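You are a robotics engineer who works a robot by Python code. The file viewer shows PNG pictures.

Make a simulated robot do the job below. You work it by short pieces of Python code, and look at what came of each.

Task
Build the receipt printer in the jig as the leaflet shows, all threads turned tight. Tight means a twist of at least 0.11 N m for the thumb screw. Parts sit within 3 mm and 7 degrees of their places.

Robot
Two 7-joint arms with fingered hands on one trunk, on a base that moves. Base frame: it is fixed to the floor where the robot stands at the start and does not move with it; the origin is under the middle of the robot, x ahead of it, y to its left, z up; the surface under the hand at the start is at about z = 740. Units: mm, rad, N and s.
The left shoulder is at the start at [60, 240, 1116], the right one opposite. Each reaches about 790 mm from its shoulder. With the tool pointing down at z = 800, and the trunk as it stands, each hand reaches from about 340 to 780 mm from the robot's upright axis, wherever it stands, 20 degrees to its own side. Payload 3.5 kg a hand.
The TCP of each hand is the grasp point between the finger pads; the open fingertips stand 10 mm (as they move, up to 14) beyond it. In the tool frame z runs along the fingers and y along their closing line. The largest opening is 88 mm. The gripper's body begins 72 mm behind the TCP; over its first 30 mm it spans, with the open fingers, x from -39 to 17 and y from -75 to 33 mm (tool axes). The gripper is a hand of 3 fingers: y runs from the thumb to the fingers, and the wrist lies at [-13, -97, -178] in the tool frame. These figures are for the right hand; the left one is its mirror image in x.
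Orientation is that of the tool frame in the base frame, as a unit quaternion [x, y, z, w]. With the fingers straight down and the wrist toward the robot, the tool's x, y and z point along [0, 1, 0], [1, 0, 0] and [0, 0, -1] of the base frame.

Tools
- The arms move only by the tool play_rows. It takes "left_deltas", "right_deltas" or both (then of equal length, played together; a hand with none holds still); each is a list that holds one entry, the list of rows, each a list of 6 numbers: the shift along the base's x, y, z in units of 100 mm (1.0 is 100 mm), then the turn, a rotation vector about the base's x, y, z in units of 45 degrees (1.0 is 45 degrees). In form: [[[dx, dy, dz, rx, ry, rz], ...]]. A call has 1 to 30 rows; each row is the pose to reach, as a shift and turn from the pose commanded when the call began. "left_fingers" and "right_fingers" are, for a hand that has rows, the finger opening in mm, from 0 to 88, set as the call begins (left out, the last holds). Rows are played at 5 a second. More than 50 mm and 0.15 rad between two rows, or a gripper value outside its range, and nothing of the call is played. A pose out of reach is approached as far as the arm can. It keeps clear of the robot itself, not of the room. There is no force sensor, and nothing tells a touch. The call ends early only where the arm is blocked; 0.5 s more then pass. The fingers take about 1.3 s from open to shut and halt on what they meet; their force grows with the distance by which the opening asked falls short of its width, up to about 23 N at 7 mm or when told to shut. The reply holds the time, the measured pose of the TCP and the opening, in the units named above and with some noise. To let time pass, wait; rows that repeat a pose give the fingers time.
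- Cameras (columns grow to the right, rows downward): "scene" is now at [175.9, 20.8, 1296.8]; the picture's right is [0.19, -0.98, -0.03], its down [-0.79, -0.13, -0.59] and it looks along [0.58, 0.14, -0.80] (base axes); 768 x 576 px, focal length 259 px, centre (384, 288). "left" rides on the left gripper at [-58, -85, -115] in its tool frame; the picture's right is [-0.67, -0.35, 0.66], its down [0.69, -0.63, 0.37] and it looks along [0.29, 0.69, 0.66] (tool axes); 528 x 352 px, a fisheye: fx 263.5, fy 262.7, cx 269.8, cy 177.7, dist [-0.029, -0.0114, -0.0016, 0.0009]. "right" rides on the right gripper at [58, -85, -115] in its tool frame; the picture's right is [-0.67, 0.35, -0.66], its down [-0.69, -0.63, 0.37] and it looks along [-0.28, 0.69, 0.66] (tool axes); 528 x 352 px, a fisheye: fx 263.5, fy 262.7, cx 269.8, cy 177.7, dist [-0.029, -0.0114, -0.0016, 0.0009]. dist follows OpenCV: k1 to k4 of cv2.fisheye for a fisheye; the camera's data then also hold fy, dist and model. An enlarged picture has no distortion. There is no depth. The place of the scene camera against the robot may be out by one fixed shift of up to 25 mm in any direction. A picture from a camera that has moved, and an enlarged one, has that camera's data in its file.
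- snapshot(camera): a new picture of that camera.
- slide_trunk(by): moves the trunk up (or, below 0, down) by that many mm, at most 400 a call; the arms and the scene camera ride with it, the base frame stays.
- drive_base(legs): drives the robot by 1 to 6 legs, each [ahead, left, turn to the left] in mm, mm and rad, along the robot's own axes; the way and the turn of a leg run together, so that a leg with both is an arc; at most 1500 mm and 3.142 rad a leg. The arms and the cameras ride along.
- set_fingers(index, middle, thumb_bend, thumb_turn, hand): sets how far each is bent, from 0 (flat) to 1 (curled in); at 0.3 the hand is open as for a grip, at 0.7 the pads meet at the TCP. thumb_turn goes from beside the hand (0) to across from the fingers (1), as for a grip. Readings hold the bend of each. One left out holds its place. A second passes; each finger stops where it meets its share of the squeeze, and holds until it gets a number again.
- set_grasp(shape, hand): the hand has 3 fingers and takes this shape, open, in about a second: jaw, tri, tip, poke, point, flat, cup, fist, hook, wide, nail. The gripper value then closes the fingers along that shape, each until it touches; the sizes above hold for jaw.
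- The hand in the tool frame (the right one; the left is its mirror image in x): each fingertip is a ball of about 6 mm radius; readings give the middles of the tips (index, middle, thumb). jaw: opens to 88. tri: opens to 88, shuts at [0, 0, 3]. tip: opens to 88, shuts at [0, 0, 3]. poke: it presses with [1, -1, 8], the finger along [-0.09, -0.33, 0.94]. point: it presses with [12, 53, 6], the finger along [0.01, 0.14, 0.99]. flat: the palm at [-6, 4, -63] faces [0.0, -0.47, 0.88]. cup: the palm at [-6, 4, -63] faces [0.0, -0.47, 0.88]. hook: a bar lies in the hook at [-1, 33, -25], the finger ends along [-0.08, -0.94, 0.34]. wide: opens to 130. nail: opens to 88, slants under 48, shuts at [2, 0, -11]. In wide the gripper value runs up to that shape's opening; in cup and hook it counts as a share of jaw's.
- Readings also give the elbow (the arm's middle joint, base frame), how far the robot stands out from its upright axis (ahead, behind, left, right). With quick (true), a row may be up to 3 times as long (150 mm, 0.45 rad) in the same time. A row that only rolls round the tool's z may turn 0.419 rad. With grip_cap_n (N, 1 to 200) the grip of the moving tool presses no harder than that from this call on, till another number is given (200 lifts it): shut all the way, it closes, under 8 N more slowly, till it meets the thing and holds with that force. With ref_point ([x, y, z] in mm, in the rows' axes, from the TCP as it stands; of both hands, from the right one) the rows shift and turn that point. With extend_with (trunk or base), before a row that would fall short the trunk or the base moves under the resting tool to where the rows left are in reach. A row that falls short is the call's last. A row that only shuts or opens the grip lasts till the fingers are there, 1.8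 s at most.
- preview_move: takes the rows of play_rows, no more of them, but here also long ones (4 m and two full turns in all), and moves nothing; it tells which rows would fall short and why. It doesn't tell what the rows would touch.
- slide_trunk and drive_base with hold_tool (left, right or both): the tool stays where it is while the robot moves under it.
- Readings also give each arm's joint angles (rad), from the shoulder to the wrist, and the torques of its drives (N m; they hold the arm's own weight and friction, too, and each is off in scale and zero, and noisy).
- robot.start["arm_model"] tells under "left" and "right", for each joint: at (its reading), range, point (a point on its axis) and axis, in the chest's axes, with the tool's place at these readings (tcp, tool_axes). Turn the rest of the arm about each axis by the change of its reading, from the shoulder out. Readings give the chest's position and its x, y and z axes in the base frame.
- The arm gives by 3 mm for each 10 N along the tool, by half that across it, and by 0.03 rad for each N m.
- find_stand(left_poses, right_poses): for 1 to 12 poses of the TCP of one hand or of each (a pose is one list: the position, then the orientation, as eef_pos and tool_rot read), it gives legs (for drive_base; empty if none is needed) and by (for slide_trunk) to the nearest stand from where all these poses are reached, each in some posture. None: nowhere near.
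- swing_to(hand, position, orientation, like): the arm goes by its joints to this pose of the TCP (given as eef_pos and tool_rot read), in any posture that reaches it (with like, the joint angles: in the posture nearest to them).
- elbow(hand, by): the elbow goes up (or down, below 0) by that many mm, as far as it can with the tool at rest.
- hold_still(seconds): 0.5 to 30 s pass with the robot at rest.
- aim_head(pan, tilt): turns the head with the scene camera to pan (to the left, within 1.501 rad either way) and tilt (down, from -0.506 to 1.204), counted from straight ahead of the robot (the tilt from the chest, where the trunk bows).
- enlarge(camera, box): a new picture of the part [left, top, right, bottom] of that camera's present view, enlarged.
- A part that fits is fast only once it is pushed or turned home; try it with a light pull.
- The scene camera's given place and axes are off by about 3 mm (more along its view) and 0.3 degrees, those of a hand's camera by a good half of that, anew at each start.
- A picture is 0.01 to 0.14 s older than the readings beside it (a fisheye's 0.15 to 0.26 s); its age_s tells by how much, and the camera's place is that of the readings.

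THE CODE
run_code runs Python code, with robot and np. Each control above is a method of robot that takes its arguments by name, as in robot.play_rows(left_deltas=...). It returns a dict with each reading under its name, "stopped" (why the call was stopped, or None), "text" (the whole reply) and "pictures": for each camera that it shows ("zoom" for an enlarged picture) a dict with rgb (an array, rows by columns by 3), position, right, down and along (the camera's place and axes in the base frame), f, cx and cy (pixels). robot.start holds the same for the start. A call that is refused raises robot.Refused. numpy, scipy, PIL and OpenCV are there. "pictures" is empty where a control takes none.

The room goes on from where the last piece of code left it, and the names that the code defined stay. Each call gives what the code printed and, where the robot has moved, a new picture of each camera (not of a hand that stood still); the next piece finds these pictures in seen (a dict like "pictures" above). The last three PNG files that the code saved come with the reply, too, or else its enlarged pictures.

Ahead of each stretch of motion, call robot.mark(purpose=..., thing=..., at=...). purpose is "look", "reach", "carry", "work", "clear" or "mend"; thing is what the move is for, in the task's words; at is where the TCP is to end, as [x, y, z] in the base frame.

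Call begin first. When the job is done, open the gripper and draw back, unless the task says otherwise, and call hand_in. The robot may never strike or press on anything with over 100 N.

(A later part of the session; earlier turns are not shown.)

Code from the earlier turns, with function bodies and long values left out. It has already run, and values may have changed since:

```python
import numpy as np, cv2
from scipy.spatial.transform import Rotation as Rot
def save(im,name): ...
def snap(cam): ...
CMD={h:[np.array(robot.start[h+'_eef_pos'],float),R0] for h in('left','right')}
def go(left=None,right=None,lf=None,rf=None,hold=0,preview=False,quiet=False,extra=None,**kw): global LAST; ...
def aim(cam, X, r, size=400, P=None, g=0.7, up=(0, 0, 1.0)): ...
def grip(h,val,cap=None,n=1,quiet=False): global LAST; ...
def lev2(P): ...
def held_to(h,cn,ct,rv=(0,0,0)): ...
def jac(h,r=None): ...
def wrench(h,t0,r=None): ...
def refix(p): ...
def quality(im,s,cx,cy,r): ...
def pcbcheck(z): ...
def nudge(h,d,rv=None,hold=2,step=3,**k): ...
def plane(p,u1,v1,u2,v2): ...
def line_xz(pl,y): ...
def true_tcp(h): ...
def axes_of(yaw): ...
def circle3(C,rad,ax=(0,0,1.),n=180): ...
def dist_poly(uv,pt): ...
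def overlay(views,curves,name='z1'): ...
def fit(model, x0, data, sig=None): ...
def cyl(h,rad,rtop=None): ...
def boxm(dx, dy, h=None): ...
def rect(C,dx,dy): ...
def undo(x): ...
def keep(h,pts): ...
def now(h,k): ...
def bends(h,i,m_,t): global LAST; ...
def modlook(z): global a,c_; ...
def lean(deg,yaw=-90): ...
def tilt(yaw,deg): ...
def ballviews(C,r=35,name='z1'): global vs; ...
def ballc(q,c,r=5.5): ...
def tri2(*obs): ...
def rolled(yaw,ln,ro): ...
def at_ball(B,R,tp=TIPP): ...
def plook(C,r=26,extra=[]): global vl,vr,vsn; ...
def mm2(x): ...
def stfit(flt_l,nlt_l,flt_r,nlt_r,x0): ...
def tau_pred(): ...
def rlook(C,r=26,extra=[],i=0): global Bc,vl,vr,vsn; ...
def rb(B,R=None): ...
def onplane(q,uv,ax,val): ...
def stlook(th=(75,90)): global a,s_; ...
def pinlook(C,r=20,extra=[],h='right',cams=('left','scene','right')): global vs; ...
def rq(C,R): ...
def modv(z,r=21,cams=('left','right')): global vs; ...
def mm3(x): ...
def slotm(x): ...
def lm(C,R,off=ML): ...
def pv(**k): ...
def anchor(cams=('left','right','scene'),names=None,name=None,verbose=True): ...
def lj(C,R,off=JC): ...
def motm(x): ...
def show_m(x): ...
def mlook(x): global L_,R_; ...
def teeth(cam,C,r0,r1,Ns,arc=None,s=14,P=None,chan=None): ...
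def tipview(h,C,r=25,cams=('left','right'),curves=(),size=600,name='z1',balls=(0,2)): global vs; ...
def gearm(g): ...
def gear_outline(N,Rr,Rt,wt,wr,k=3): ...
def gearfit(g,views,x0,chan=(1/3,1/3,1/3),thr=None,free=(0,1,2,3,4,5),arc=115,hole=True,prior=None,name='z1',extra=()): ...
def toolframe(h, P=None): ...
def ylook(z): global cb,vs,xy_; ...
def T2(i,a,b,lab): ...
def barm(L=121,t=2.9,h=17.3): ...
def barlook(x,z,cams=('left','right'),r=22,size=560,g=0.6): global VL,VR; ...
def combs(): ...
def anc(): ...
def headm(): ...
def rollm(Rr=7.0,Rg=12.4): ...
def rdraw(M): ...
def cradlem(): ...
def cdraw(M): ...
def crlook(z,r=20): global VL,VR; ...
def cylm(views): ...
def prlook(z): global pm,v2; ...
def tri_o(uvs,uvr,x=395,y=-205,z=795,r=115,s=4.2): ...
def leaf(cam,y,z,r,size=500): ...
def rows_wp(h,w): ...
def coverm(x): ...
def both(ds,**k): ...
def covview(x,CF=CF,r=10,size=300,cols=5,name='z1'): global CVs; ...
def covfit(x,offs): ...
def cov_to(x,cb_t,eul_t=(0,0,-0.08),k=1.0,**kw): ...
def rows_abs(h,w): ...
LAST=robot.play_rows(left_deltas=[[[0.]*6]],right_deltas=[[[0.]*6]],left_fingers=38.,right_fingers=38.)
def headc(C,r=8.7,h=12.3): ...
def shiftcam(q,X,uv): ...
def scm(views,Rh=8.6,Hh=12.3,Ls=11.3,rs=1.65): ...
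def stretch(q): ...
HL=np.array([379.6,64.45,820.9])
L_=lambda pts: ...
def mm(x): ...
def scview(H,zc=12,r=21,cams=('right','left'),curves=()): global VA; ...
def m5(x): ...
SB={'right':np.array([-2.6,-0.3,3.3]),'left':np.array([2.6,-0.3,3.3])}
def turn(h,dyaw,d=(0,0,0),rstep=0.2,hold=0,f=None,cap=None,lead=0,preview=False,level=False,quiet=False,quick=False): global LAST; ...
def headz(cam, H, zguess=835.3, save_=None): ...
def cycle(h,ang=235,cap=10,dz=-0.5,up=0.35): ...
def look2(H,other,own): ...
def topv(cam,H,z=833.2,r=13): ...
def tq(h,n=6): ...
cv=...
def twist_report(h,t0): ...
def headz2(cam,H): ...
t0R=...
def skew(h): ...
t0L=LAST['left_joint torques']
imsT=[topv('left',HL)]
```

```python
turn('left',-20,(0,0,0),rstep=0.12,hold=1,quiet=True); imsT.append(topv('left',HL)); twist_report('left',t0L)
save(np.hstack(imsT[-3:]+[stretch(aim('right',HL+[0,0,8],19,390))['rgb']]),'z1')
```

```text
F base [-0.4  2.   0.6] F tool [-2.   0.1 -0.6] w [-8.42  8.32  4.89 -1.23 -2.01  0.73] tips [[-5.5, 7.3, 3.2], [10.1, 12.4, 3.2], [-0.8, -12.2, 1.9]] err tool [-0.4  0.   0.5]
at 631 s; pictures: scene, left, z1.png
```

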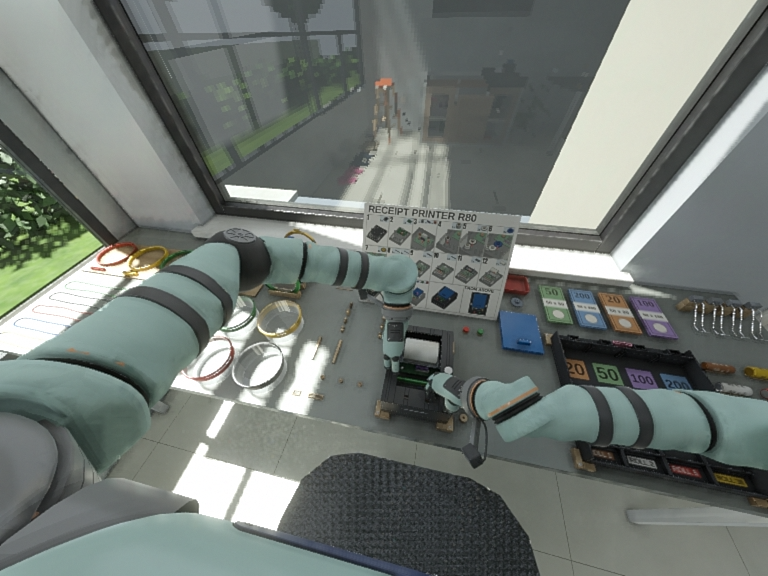

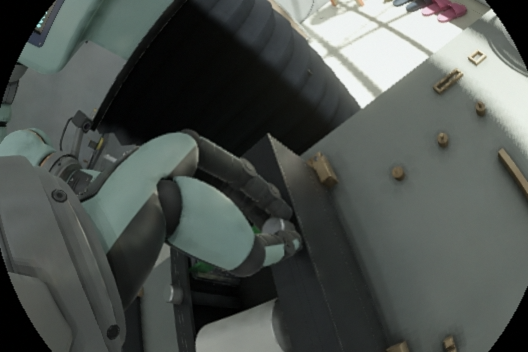

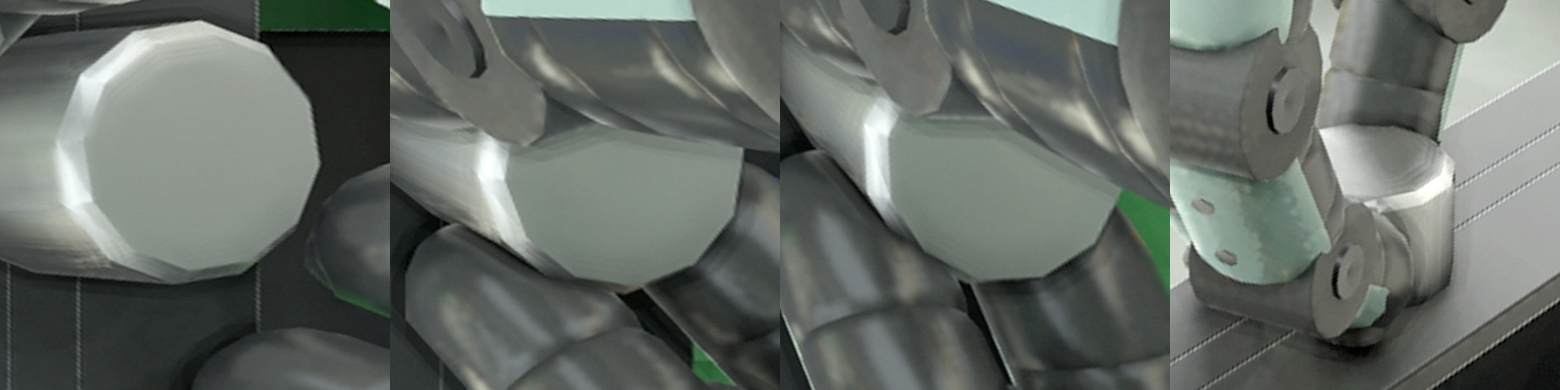

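```python
for i in range(2):
    turn('left',-20,(0,0,0),rstep=0.14,hold=1,quiet=True); T,e=skew('left'); imsT.append(topv('left',HL)); print(LAST['left_joint torques'])
    if e[0]>1.5 or T[2,0]<-3.2: break
save(np.hstack(imsT[-3:]+[stretch(aim('right',HL+[0,0,8],19,390))['rgb']]),'z1')
```

```text
tips [[-5.5, 7.3, 3.2], [10.1, 12.4, 3.2], [-1.0, -10.9, 2.2]] err tool [-0.9  1.1  1.6]
[13.36, 2.12, 5.11, 1.42, 0.62, 0.19, -0.03]
  tips [[-5.5, 7.3, 3.2], [10.4, 11.2, 3.2], [-1.3, -10.1, 2.1]] err tool [-2.   0.7  1. ]
[13.92, 1.19, 5.2, 1.38, 0.59, 0.05, -0.08]
at 633 s; pictures: scene, left, z1.png
```

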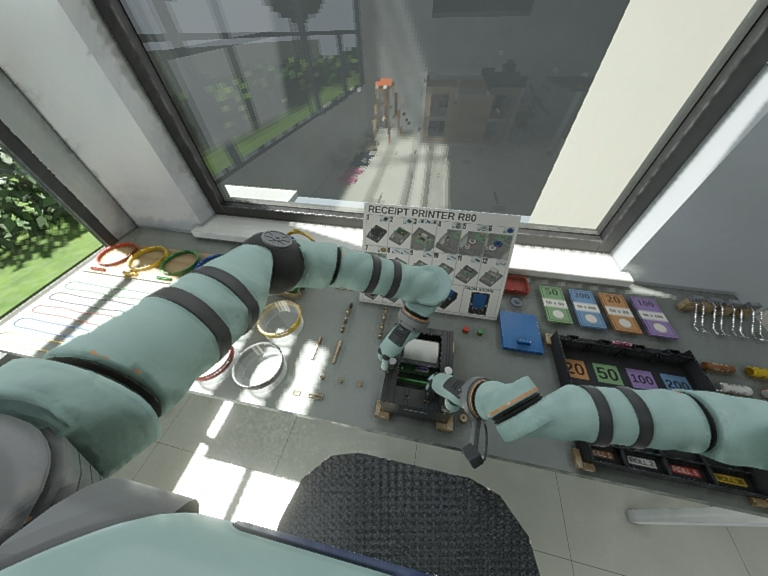

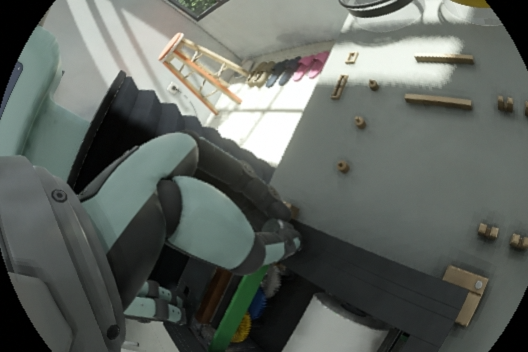

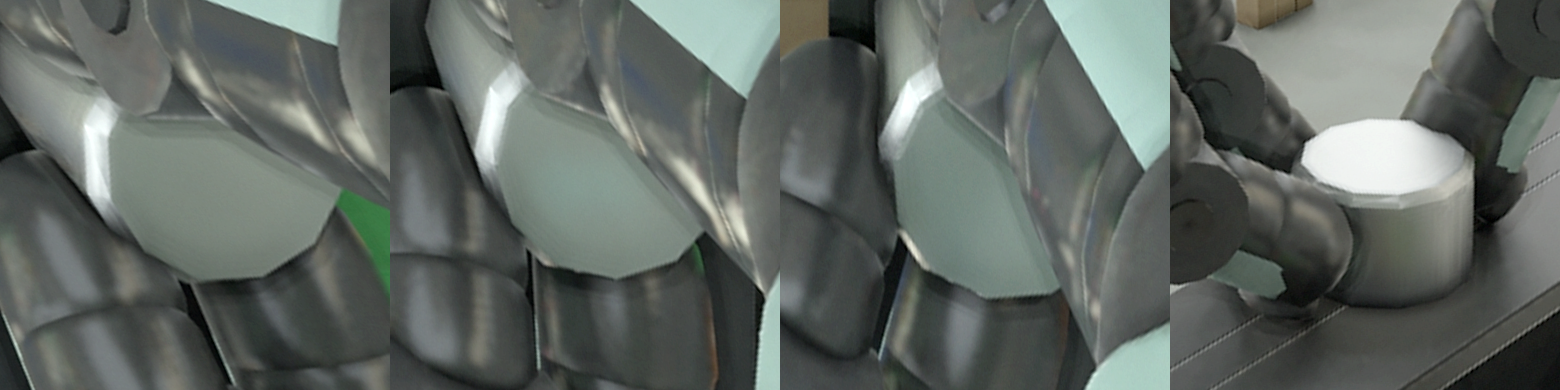

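```python
turn('left',85,(0,0,0.3),rstep=0.3,lead=1,hold=1,f=30,quiet=True)
t0L=LAST['left_joint torques']; imsT=[topv('left',HL)]
turn('left',-22,(0,0,-0.3),rstep=0.15,lead=1,hold=1,f=0,cap=16,quiet=True); imsT.append(topv('left',HL)); twist_report('left',t0L)
T,e=skew('left')
if not(e[0]>1.5 or T[2,0]<-3.2):
    turn('left',-18,(0,0,0),rstep=0.12,hold=1,quiet=True); imsT.append(topv('left',HL)); twist_report('left',t0L)
save(np.hstack(imsT[-3:]+[stretch(aim('right',HL+[0,0,8],19,390))['rgb']]),'z1')
```

```text
F base [-2.1  1.9  0.3] F tool [-2.7  0.7 -0.3] w [-3.09  3.04  0.75 -0.21 -0.23  0.18] tips [[-5.6, 8.1, 3.2], [9.0, 11.6, 2.3], [-3.5, -9.9, 1.3]] err tool [-0.5  0.6  0.8]
  tips [[-5.6, 8.1, 3.2], [9.0, 11.6, 2.3], [-3.5, -9.9, 1.3]] err tool [-0.5  0.6  0.8]
at 639 s; pictures: scene, left, z1.png
```

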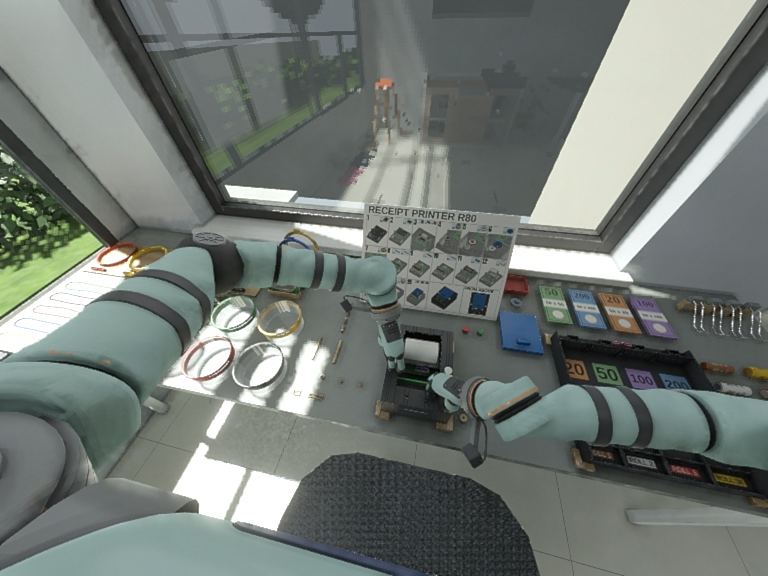

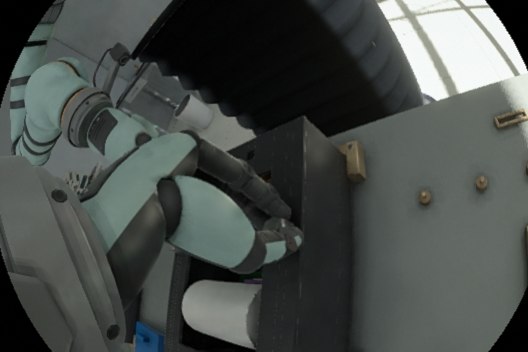

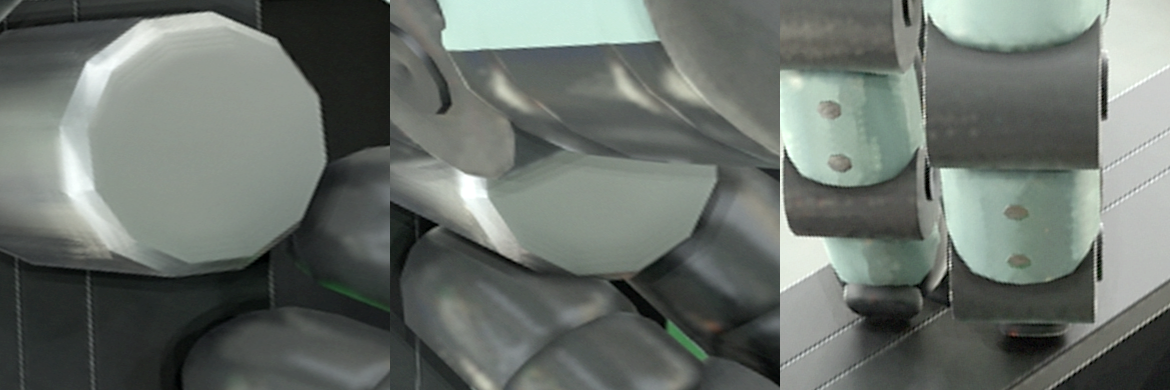

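```python
xt=CMD['left'][1].apply([1,0,0.]); xt[2]=0
p0,R0_=CMD['left']; ax=p0+R0_.apply(SB['left']); Rz=Rot.from_euler('z',-10,degrees=True)
pl_=ax+Rz.apply(p0-ax)+Rz.apply(xt)*2.2+[0,0,0.2]
grip('left',28,quiet=True)
go(left=[(pl_,Rz*R0_)],right=[(CMD['right'][0]+[0,0,-2],None)],n=2,ease=False,hold=2)
print('right load',wrench('right',t0R)[1]); t0L=LAST['left_joint torques']; e0=skew('left')[1]
imsT=[topv('left',HL)]
q=aim('left',HL+[0,0,8],30,600); Pq=snap('left')
# head centre in the tool frame, from the hand's own camera
save(np.hstack([q['rgb'],cv2.resize(imsT[0],(600,600))]),'z1')
```

```text
left t 641.3 pos [377.2  65.  833. ] err [-2.6  0.2  0.4] rot err [-0.01 -0.02  0.  ] open 27.7 tips [[-5.1, 19.8, 2.8], [8.8, 19.9, 3.1], [0.0, -20.1, 2.9]]
right t 641.3 pos [308.  -48.6 831.3] err [-1.  -0.6  5.3] rot err [-0.07  0.15  0.27] open 17.1 tips [[4.2, 14.2, 3.5], [-8.7, 14.0, 2.4], [-0.4, -14.9, 2.5]]
right load [-2.3 -1.  13.5]
  tips [[-5.1, 19.8, 2.8], [8.8, 19.9, 3.1], [0.0, -20.1, 2.9]] err tool [-1.2  2.3 -0.4]
at 641 s; pictures: scene, left, z1.png
```

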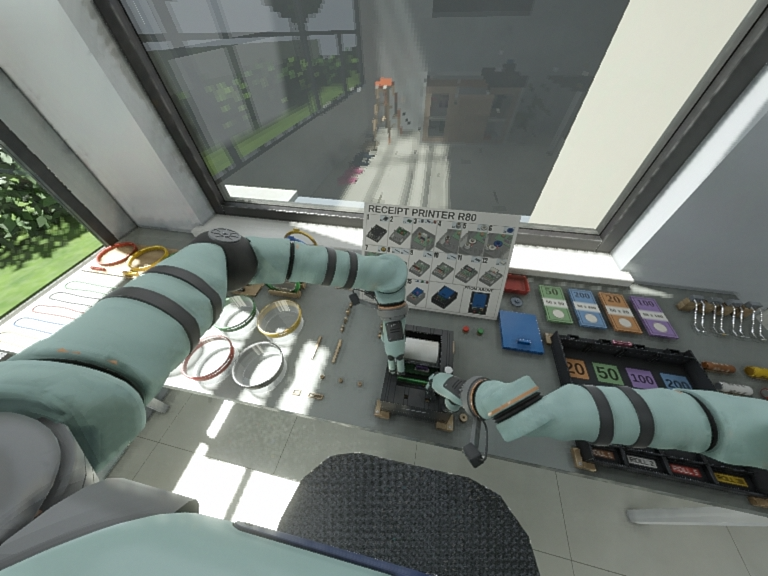

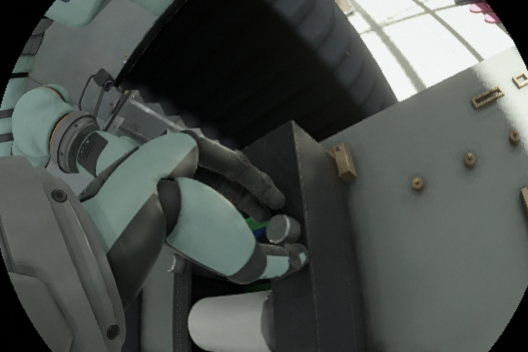

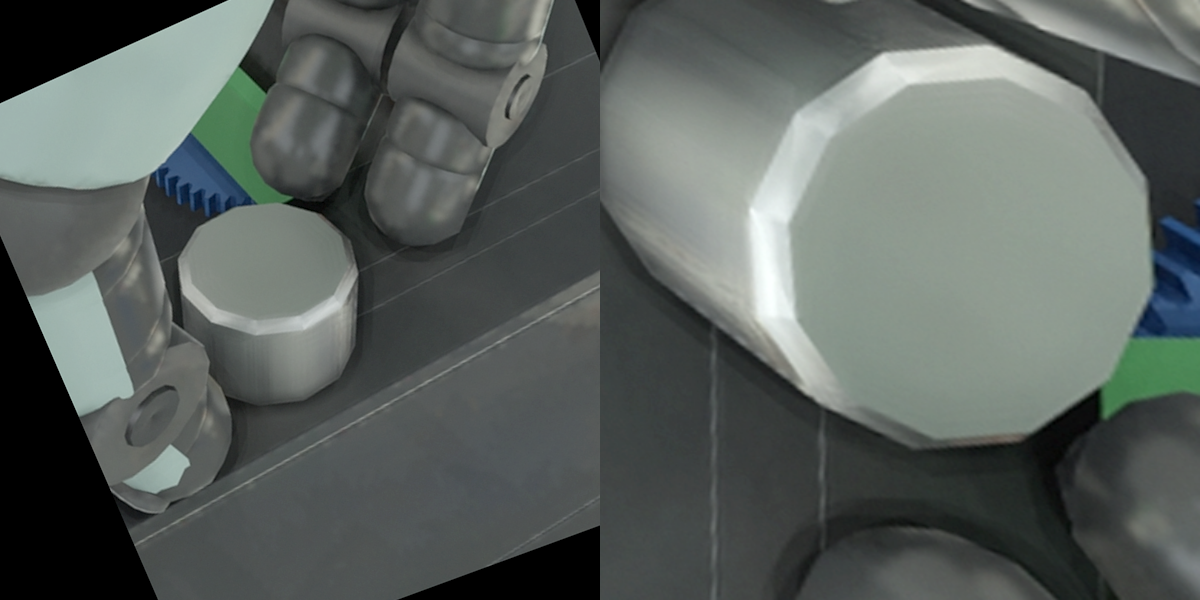

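```python
def intool(h,q,uv,zt):
    P=snap(h); p_raw,A_raw=P['raw'][0],np.array(P['raw'][1])
    Rt=Rot.from_quat(LAST[h+'_tool_rot'])
    camoff=np.array([-58,-85,-115.]) if h=='left' else np.array([58,-85,-115.])
    o=camoff+Rt.inv().apply(P['position']-np.array(p_raw))
    d=q['along']+q['right']*(uv[0]-q['cx'])/q['f']+q['down']*(uv[1]-q['cy'])/q['f']; d=Rt.inv().apply(d)
    return o+d*(zt-o[2])/d[2]
for nm,uv,zt in(('head',(268,262),0.3),('head',(268,262),1.3),('index',(417,197),3),('middle',(303,152),3),('thumb',(172,440),3)):
    print(nm,intool('left',q,uv,zt).round(1))
print(LAST['left_fingertips'])
```

```text
head [ 2.7 -0.2  0.3]
head [3.3 0.5 1.3]
index [-4.1 18.   3. ]
middle [ 9.9 17.4  3. ]
thumb [ -0.6 -21.7   3. ]
[[-5.1, 19.8, 2.8], [8.8, 19.9, 3.1], [0.0, -20.1, 2.9]]
at 641 s; pictures: none, as the robot has not moved
```

```python
d=CMD['left'][1].apply([1.9,0.6,0.]); d[2]=-0.2
nudge('left',d,hold=1); t0L=LAST['left_joint torques']; e0=skew('left')[1]
grip('left',0,cap=15,n=2); twist_report('left',t0L); imsT.append(topv('left',HL))
save(np.hstack(imsT),'z1')
```

```text
left t 642.2 pos [380.1  62.9 833.6] err [0.1 0.1 1.2] rot err [ 0.09 -0.08  0.  ] open 28.1 tips [[-5.1, 19.8, 2.8], [8.8, 19.9, 3.1], [-0.8, -19.7, 3.5]]
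   torques [12.34, 3.01, 4.74, 0.51, -0.03, 0.01, -0.04]
  tips [[-5.1, 19.8, 2.8], [8.8, 19.9, 3.1], [-0.8, -19.7, 3.5]] err tool [-0.1 -0.1 -1.2]
left t 643.8 pos [380.6  62.5 833.5] err [ 0.6 -0.3  1.1] rot err [ 0.09 -0.08  0.  ] open 10.5 tips [[-5.7, 10.8, 2.8], [9.3, 8.7, 3.0], [-0.6, -12.6, 1.7]]
  F base [ 2.8  0.  -1.6] F tool [ 1.1 -2.6  1.5] w [ 1.68 -0.32 -0.88  0.07 -0.34 -0.06] tips [[-5.7, 10.8, 2.8], [9.3, 8.7, 3.0], [-0.6, -12.6, 1.7]] err tool [ 0.5 -0.4 -1.1]
at 644 s; pictures: scene, left, z1.png
```

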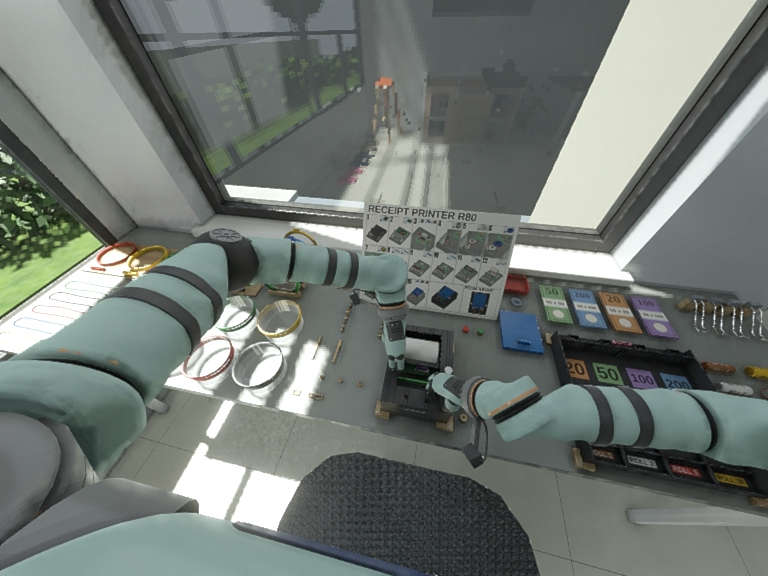

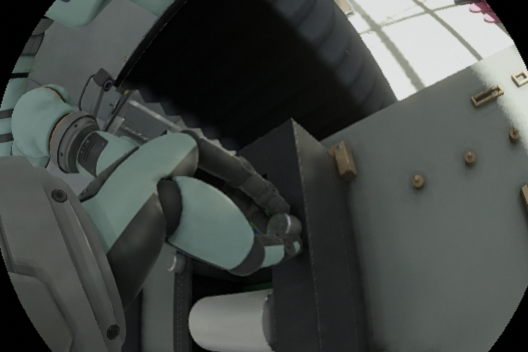

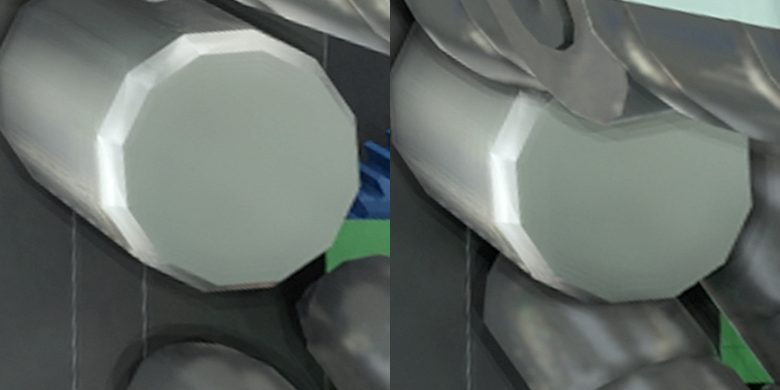

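```python
turn('left',-16,(-0.8,4.5,-0.5),rstep=0.09,hold=1,quiet=True); twist_report('left',t0L); print('right load',wrench('right',t0R)[1])
imsT.append(topv('left',HL))
VA=[stretch(aim(c,HL+[0,0,8],19,390)) for c in('right','scene')]
save(np.hstack(imsT[-2:]+[q['rgb'] for q in VA]),'z1')
```

```text
F base [  3.8 -10.2  -4.6] F tool [10.6 -2.6  4.5] w [ 2.47 -9.36 -3.93 -0.15 -0.33  0.09] tips [[-5.7, 10.8, 2.8], [9.6, 8.1, 3.5], [0.2, -11.5, 2.1]] err tool [ 4.8 -0.  -1.9]
right load [-3.1  0.  13.8]
at 645 s; pictures: scene, left, z1.png
```

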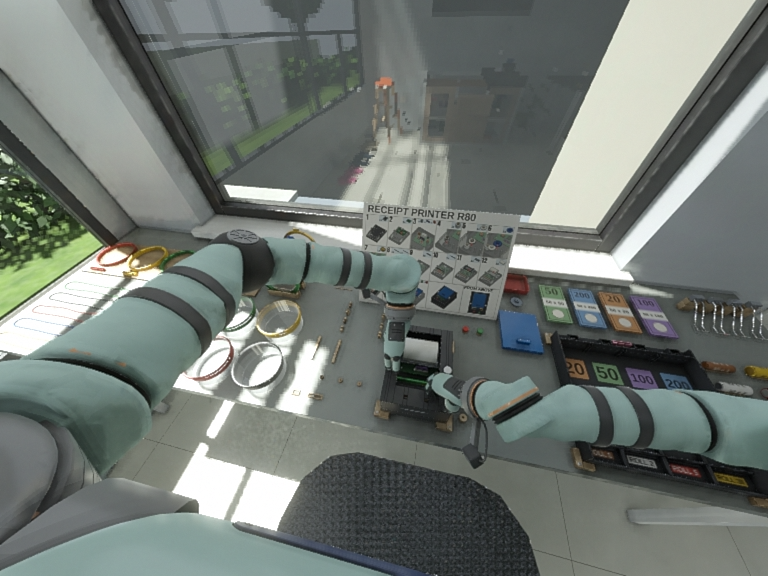

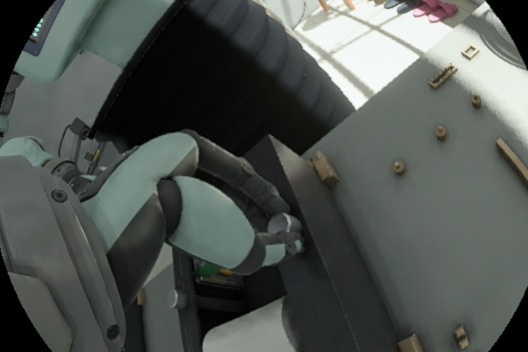

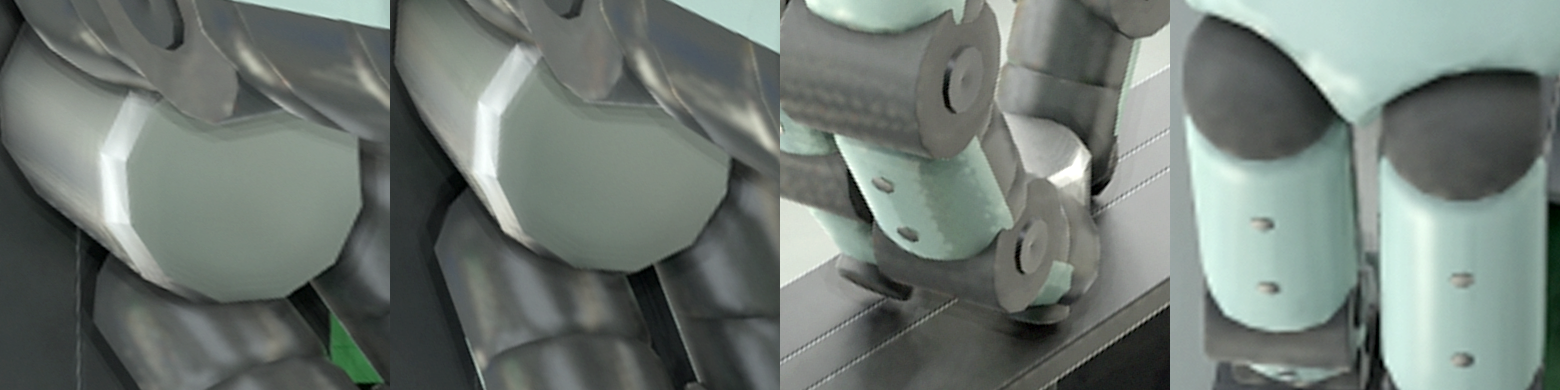

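```python
turn('left',-16,(0.3,3.2,-0.5),rstep=0.09,hold=1,quiet=True); twist_report('left',t0L); print('right load',wrench('right',t0R)[1])
imsT.append(topv('left',HL))
VA=[stretch(aim(c,HL+[0,0,8],19,390)) for c in('right',)]
save(np.hstack(imsT[-3:]+[q['rgb'] for q in VA]),'z1')
```

```text
F base [  1.7 -13.   -3. ] F tool [12.6 -3.8  2.8] w [  1.75 -10.94  -2.88  -0.47   0.04   0.23] tips [[-4.8, 9.3, 3.0], [9.3, 10.4, 3.0], [0.3, -12.6, 1.5]] err tool [3.  1.8 0.1]
right load [-1.6  0.2 14.3]
at 647 s; pictures: scene, left, z1.png
```

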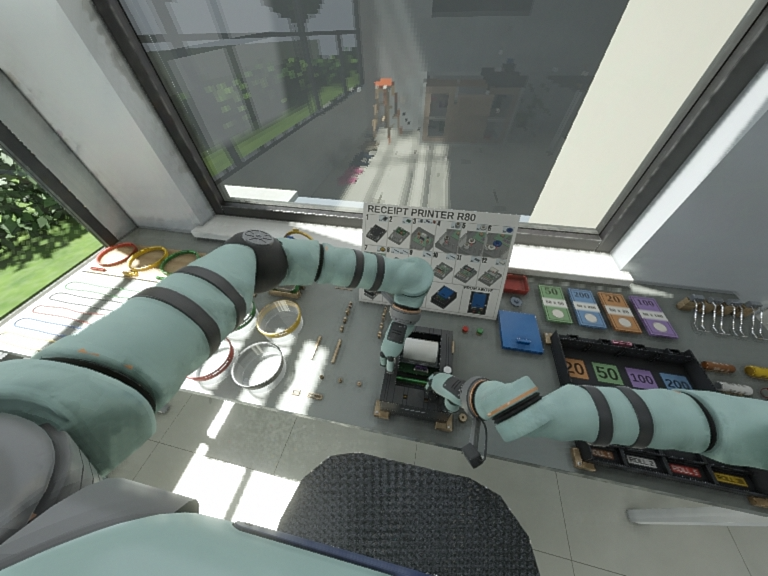

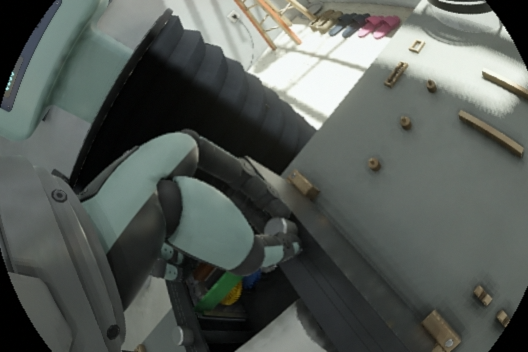

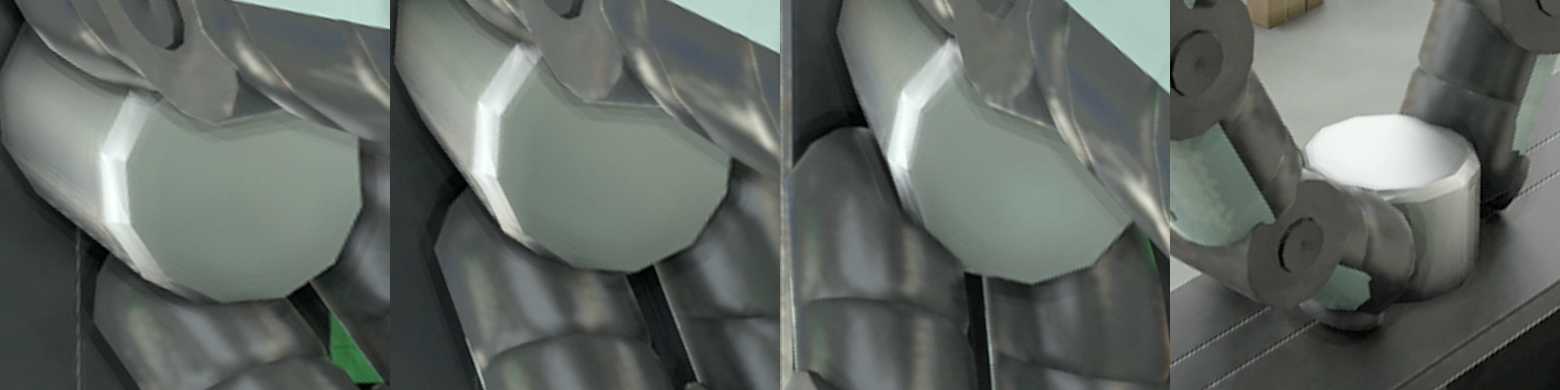

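```python
turn('left',-18,(1.6,0,0),rstep=0.1,hold=1,quiet=True); twist_report('left',t0L); print('right load',wrench('right',t0R)[1])
imsT.append(topv('left',HL))
VA=[stretch(aim(c,HL+[0,0,8],19,390)) for c in('right',)]
save(np.hstack(imsT[-3:]+[q['rgb'] for q in VA]),'z1'); print(LAST['left_joint torques'],LAST['left_joint angles'])
```

```text
F base [ 0.4 -6.9 -0.5] F tool [ 6.  -3.5  0.4] w [-1.87 -3.58  1.08 -0.76 -0.58  0.2 ] tips [[-5.6, 8.0, 2.3], [9.3, 10.4, 3.0], [-1.0, -12.2, 1.4]] err tool [ 2.7  0.2 -0.4]
right load [-1.2  1.5 12.5]
[11.95, 4.65, 2.55, -0.18, -0.58, -1.08, 0.16] [1.407, 0.36, -1.674, 1.253, 2.566, -1.984, -1.833]
at 649 s; pictures: scene, left, z1.png
```

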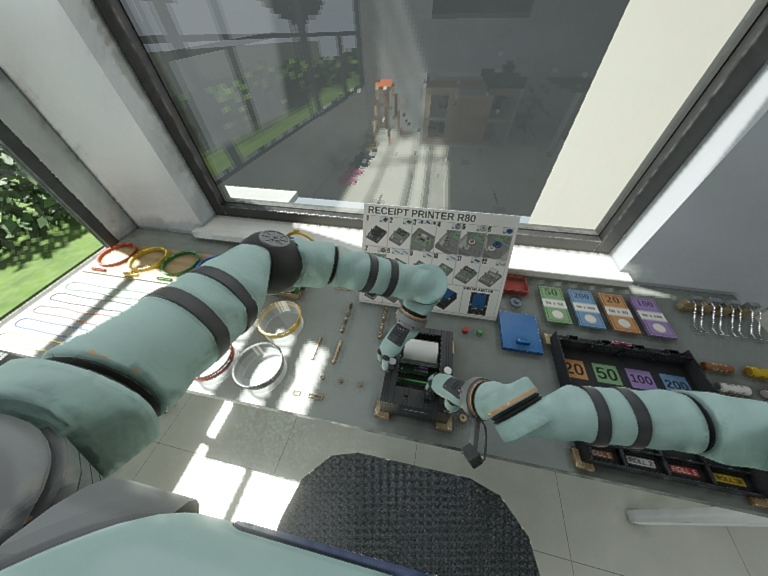

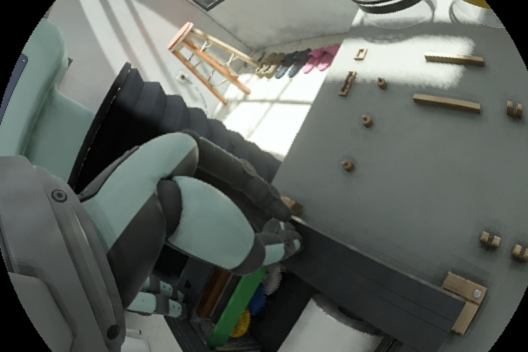

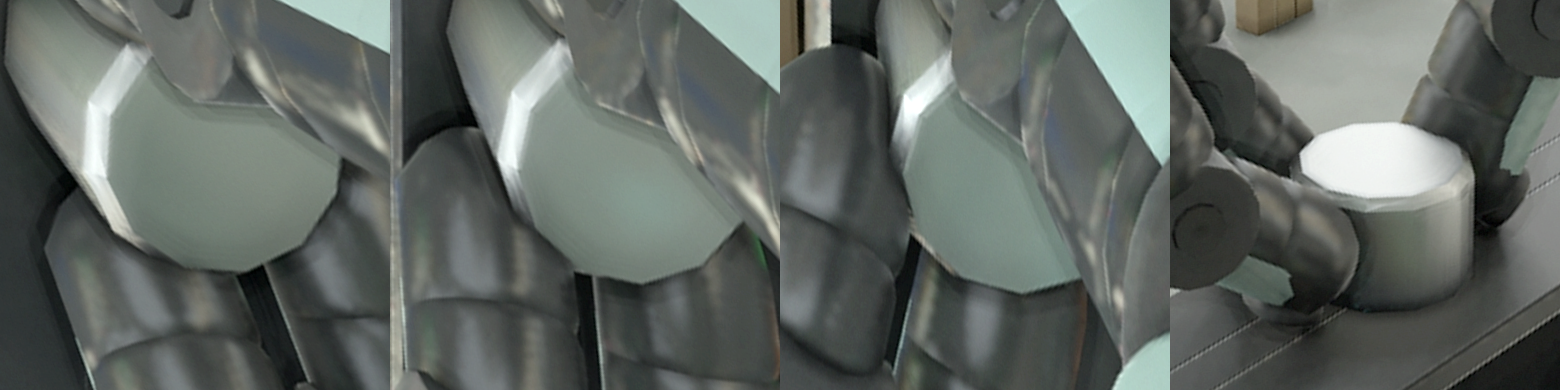

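```python
print(CMD['left'][0]); Rg=Rot.from_euler('z',50,degrees=True)*CMD['left'][1]
xt=CMD['left'][1].apply([1,0,0.]); xt[2]=0
go(left=[(CMD['left'][0]+3*xt,None)],n=1,hold=1,lf=28,quiet=True)
go(left=[(np.array([379.8,62.9,832.4]),Rg)],rstep=0.14,hold=2)
t0L=LAST['left_joint torques']; imsT=[topv('left',HL)]
q=aim('left',HL+[0,0,8],30,600)
save(np.hstack([q['rgb'],cv2.resize(imsT[0],(600,600))]),'z1')
```

```text
[383.28369045  70.63927659 831.38484716]
left t 652.0 pos [378.9  63.2 832.6] err [-0.9  0.3  0.2] rot err [-0.01 -0.02  0.  ] open 28.9 tips [[-4.4, 20.4, 2.4], [9.1, 19.9, 3.6], [-1.4, -20.0, 2.7]]
at 652 s; pictures: scene, right, left, z1.png
```

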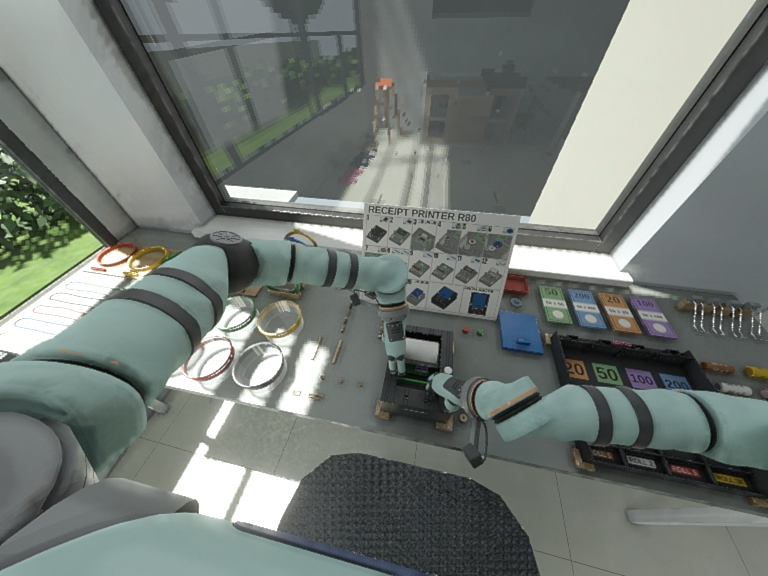

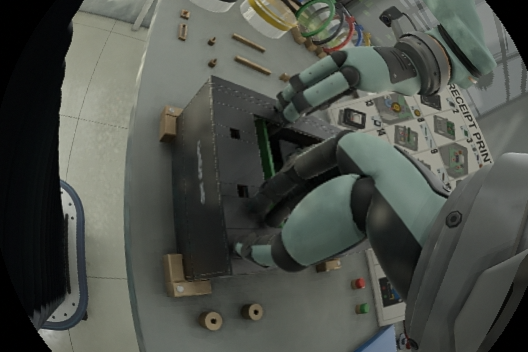

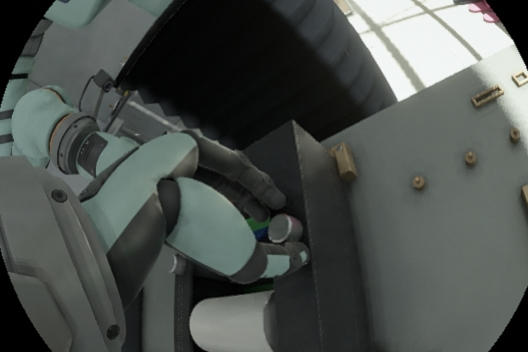

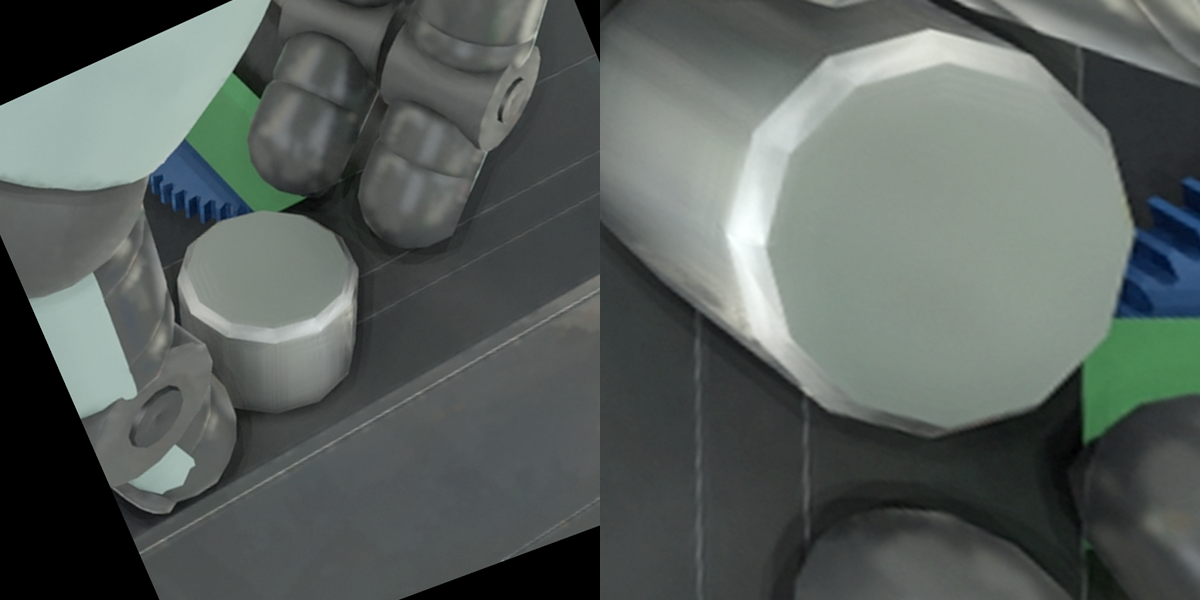

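```python
def phase12(im):
    from scipy.ndimage import gaussian_filter
    g=im.astype(float).mean(2); gy=gaussian_filter(g,1.5,order=(1,0)); gx=gaussian_filter(g,1.5,order=(0,1))
    yy,xx=np.mgrid[:390,:390]; r=np.hypot(xx-228,yy-162); a=np.degrees(np.arctan2(yy-162,xx-228))%360
    m=(r>85)&(r<155)&(a>5)&(a<215); w=np.minimum(np.hypot(gx,gy),8)**2*m
    th=np.arctan2(gy,gx); rad=np.abs(np.cos(th-np.radians(a)))>0.85
    c=(w*rad*np.exp(12j*th)).sum(); return round(float((np.degrees(np.angle(c))/12+15)%30),1),round(float(abs(c)/(w*rad).sum()),2)
print('head in tool',intool('left',q,(268,270),0.3).round(1),'phase',phase12(imsT[0]))
d=CMD['left'][1].apply([1.0,0.3,0.]); d[2]=-0.2
go(left=[(CMD['left'][0]+d,None)],n=1,hold=2,lf=0,extra=dict(grip_cap_n=15),quiet=True); twist_report('left',t0L); imsT.append(topv('left',HL)); print(phase12(imsT[-1]))
turn('left',-10,(-1.0,3.2,-0.5),rstep=0.07,hold=1,quiet=True); twist_report('left',t0L); imsT.append(topv('left',HL)); print(phase12(imsT[-1]))
turn('left',-10,(-0.3,1.5,-0.3),rstep=0.07,hold=1,quiet=True); twist_report('left',t0L); imsT.append(topv('left',HL)); print(phase12(imsT[-1]))
save(np.hstack(imsT),'z1')
```

```text
head in tool [ 1.4 -1.2  0.3] phase (28.9, 0.43)
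  F base [-0.8  0.4  1.1] F tool [-0.7  0.6 -1.1] w [-2.44  1.81  1.95 -0.24 -0.39  0.23] tips [[-4.3, 12.3, 3.5], [8.8, 8.6, 2.5], [0.1, -17.0, 3.3]] err tool [-0.4  0.8 -0.4]
(28.9, 0.4)
  F base [ 0.9 -7.8  1.2] F tool [ 7.8  0.9 -1.2] w [-1.42 -5.19  2.35 -0.49 -0.55  0.36] tips [[-5.7, 10.6, 3.0], [10.2, 5.2, 3.4], [-0.8, -13.9, 2.3]] err tool [ 3.7  1.6 -0.2]
(0.3, 0.4)
  F base [  1.8 -13.2   1.7] F tool [13.3 -1.1 -1.8] w [  3.   -12.65   1.06  -0.13   0.34   0.09] tips [[-5.7, 10.6, 3.0], [9.5, 5.0, 1.9], [-2.2, -13.2, 1.9]] err tool [ 5.5  1.1 -0.5]
(0.4, 0.34)
at 656 s; pictures: scene, left, z1.png
```

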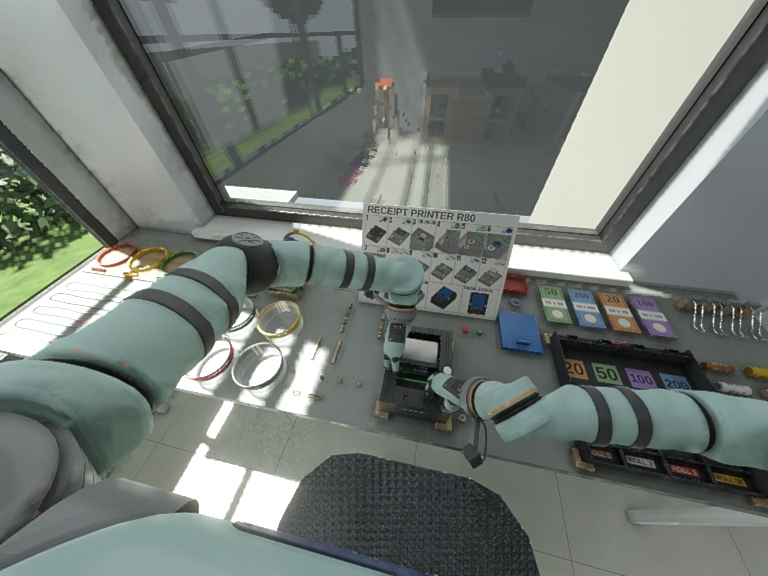

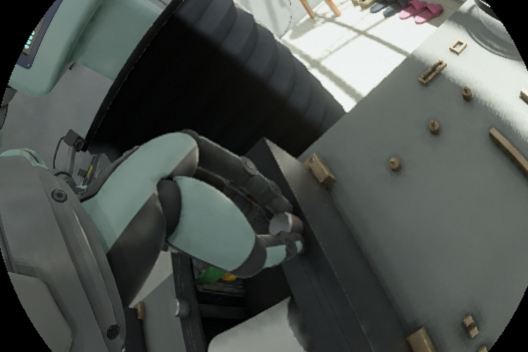

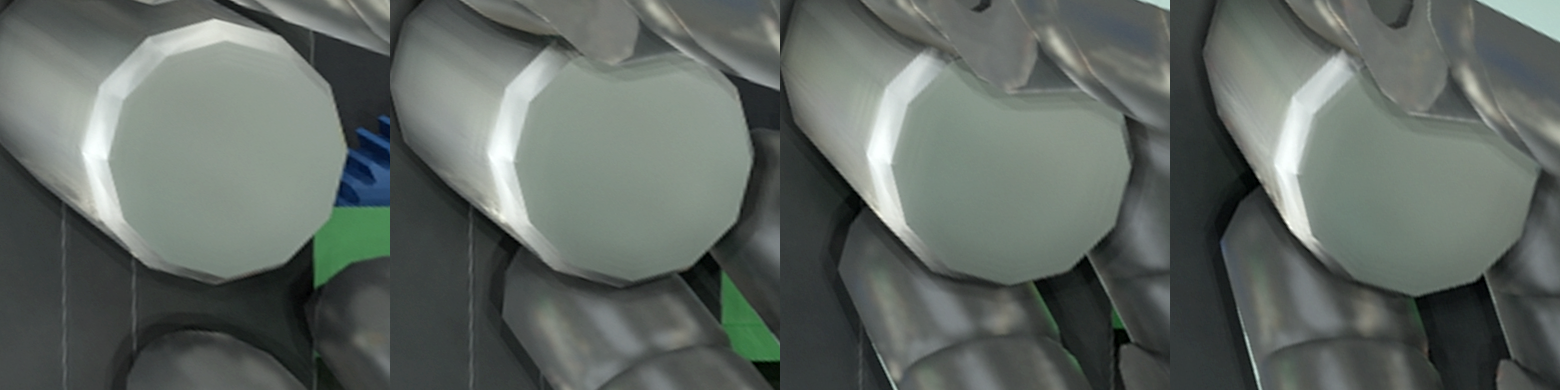

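```python
xt=CMD['left'][1].apply([1,0,0.]); xt[2]=0
go(left=[(CMD['left'][0]-3.0*xt+[0,0,-0.3],None)],right=[(CMD['right'][0]+[0,0,-2.5],None)],n=3,ease=False,hold=1,quiet=True)
twist_report('left',t0L); print('right load',wrench('right',t0R)[1]); imsT.append(topv('left',HL)); print(phase12(imsT[-1]))
save(np.hstack(imsT[-2:]+[stretch(aim('right',HL+[0,0,8],19,390))['rgb']]),'z1')
```

```text
F base [  3.5 -22.2  -0.3] F tool [22.4 -2.3  0.1] w [  3.02 -20.62  -0.06  -0.34  -0.1    0.18] tips [[-5.0, 11.7, 3.1], [10.9, 5.3, 3.1], [-0.8, -12.7, 1.9]] err tool [ 8.   1.1 -0.9]
right load [-3.3  3.3 21.6]
(2.7, 0.44)
at 657 s; pictures: scene, z1.png
```

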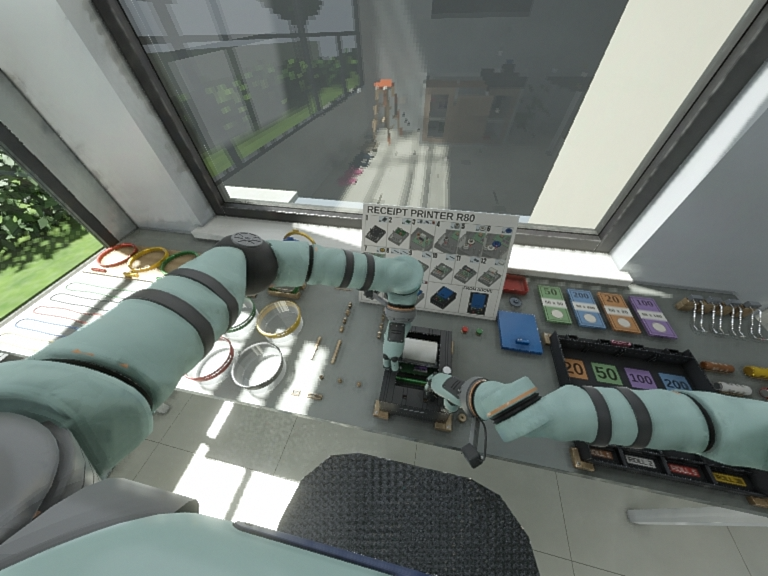

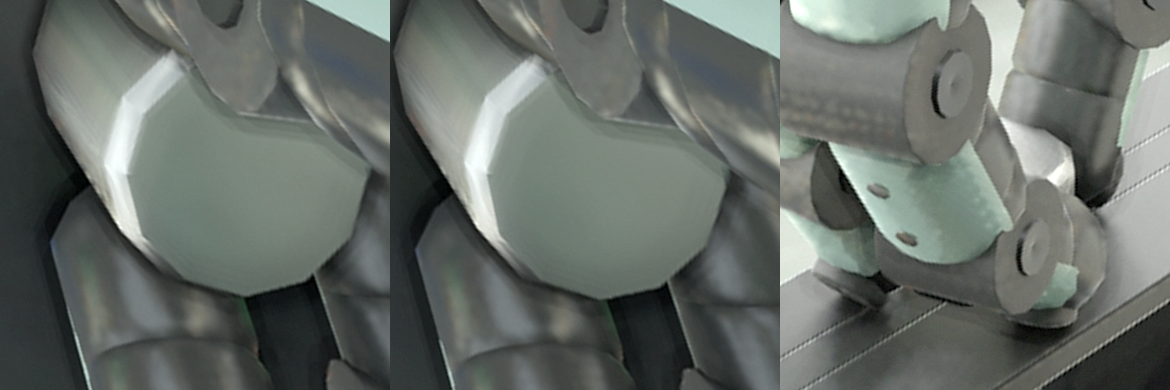

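```python
xt=CMD['left'][1].apply([1,0,0.]); xt[2]=0; yt=CMD['left'][1].apply([0,1,0.]); yt[2]=0
p1=CMD['left'][0]+7.0*xt+[0,0,0.8]
go(left=[(p1,None)],n=1,hold=0,quiet=True)
Rz=Rot.from_euler('z',6,degrees=True)
go(left=[(p1-1.6*xt,Rz*CMD['left'][1])],n=2,ease=False,hold=2,lf=26)
t0L=LAST['left_joint torques']; imsT=[topv('left',HL)]; print(phase12(imsT[-1]))
q=aim('left',HL+[0,0,8],30,600)
save(np.hstack([q['rgb'],cv2.resize(imsT[0],(600,600))]),'z1')
```

```text
left t 658.7 pos [377.9  65.2 830.9] err [-1.7  0.8 -1. ] rot err [-0.13 -0.15  0.08] open 31.7 tips [[-5.5, 21.8, 2.4], [8.9, 20.9, 3.9], [-0.8, -22.7, 2.9]]
(2.5, 0.44)
at 659 s; pictures: scene, left, z1.png
```

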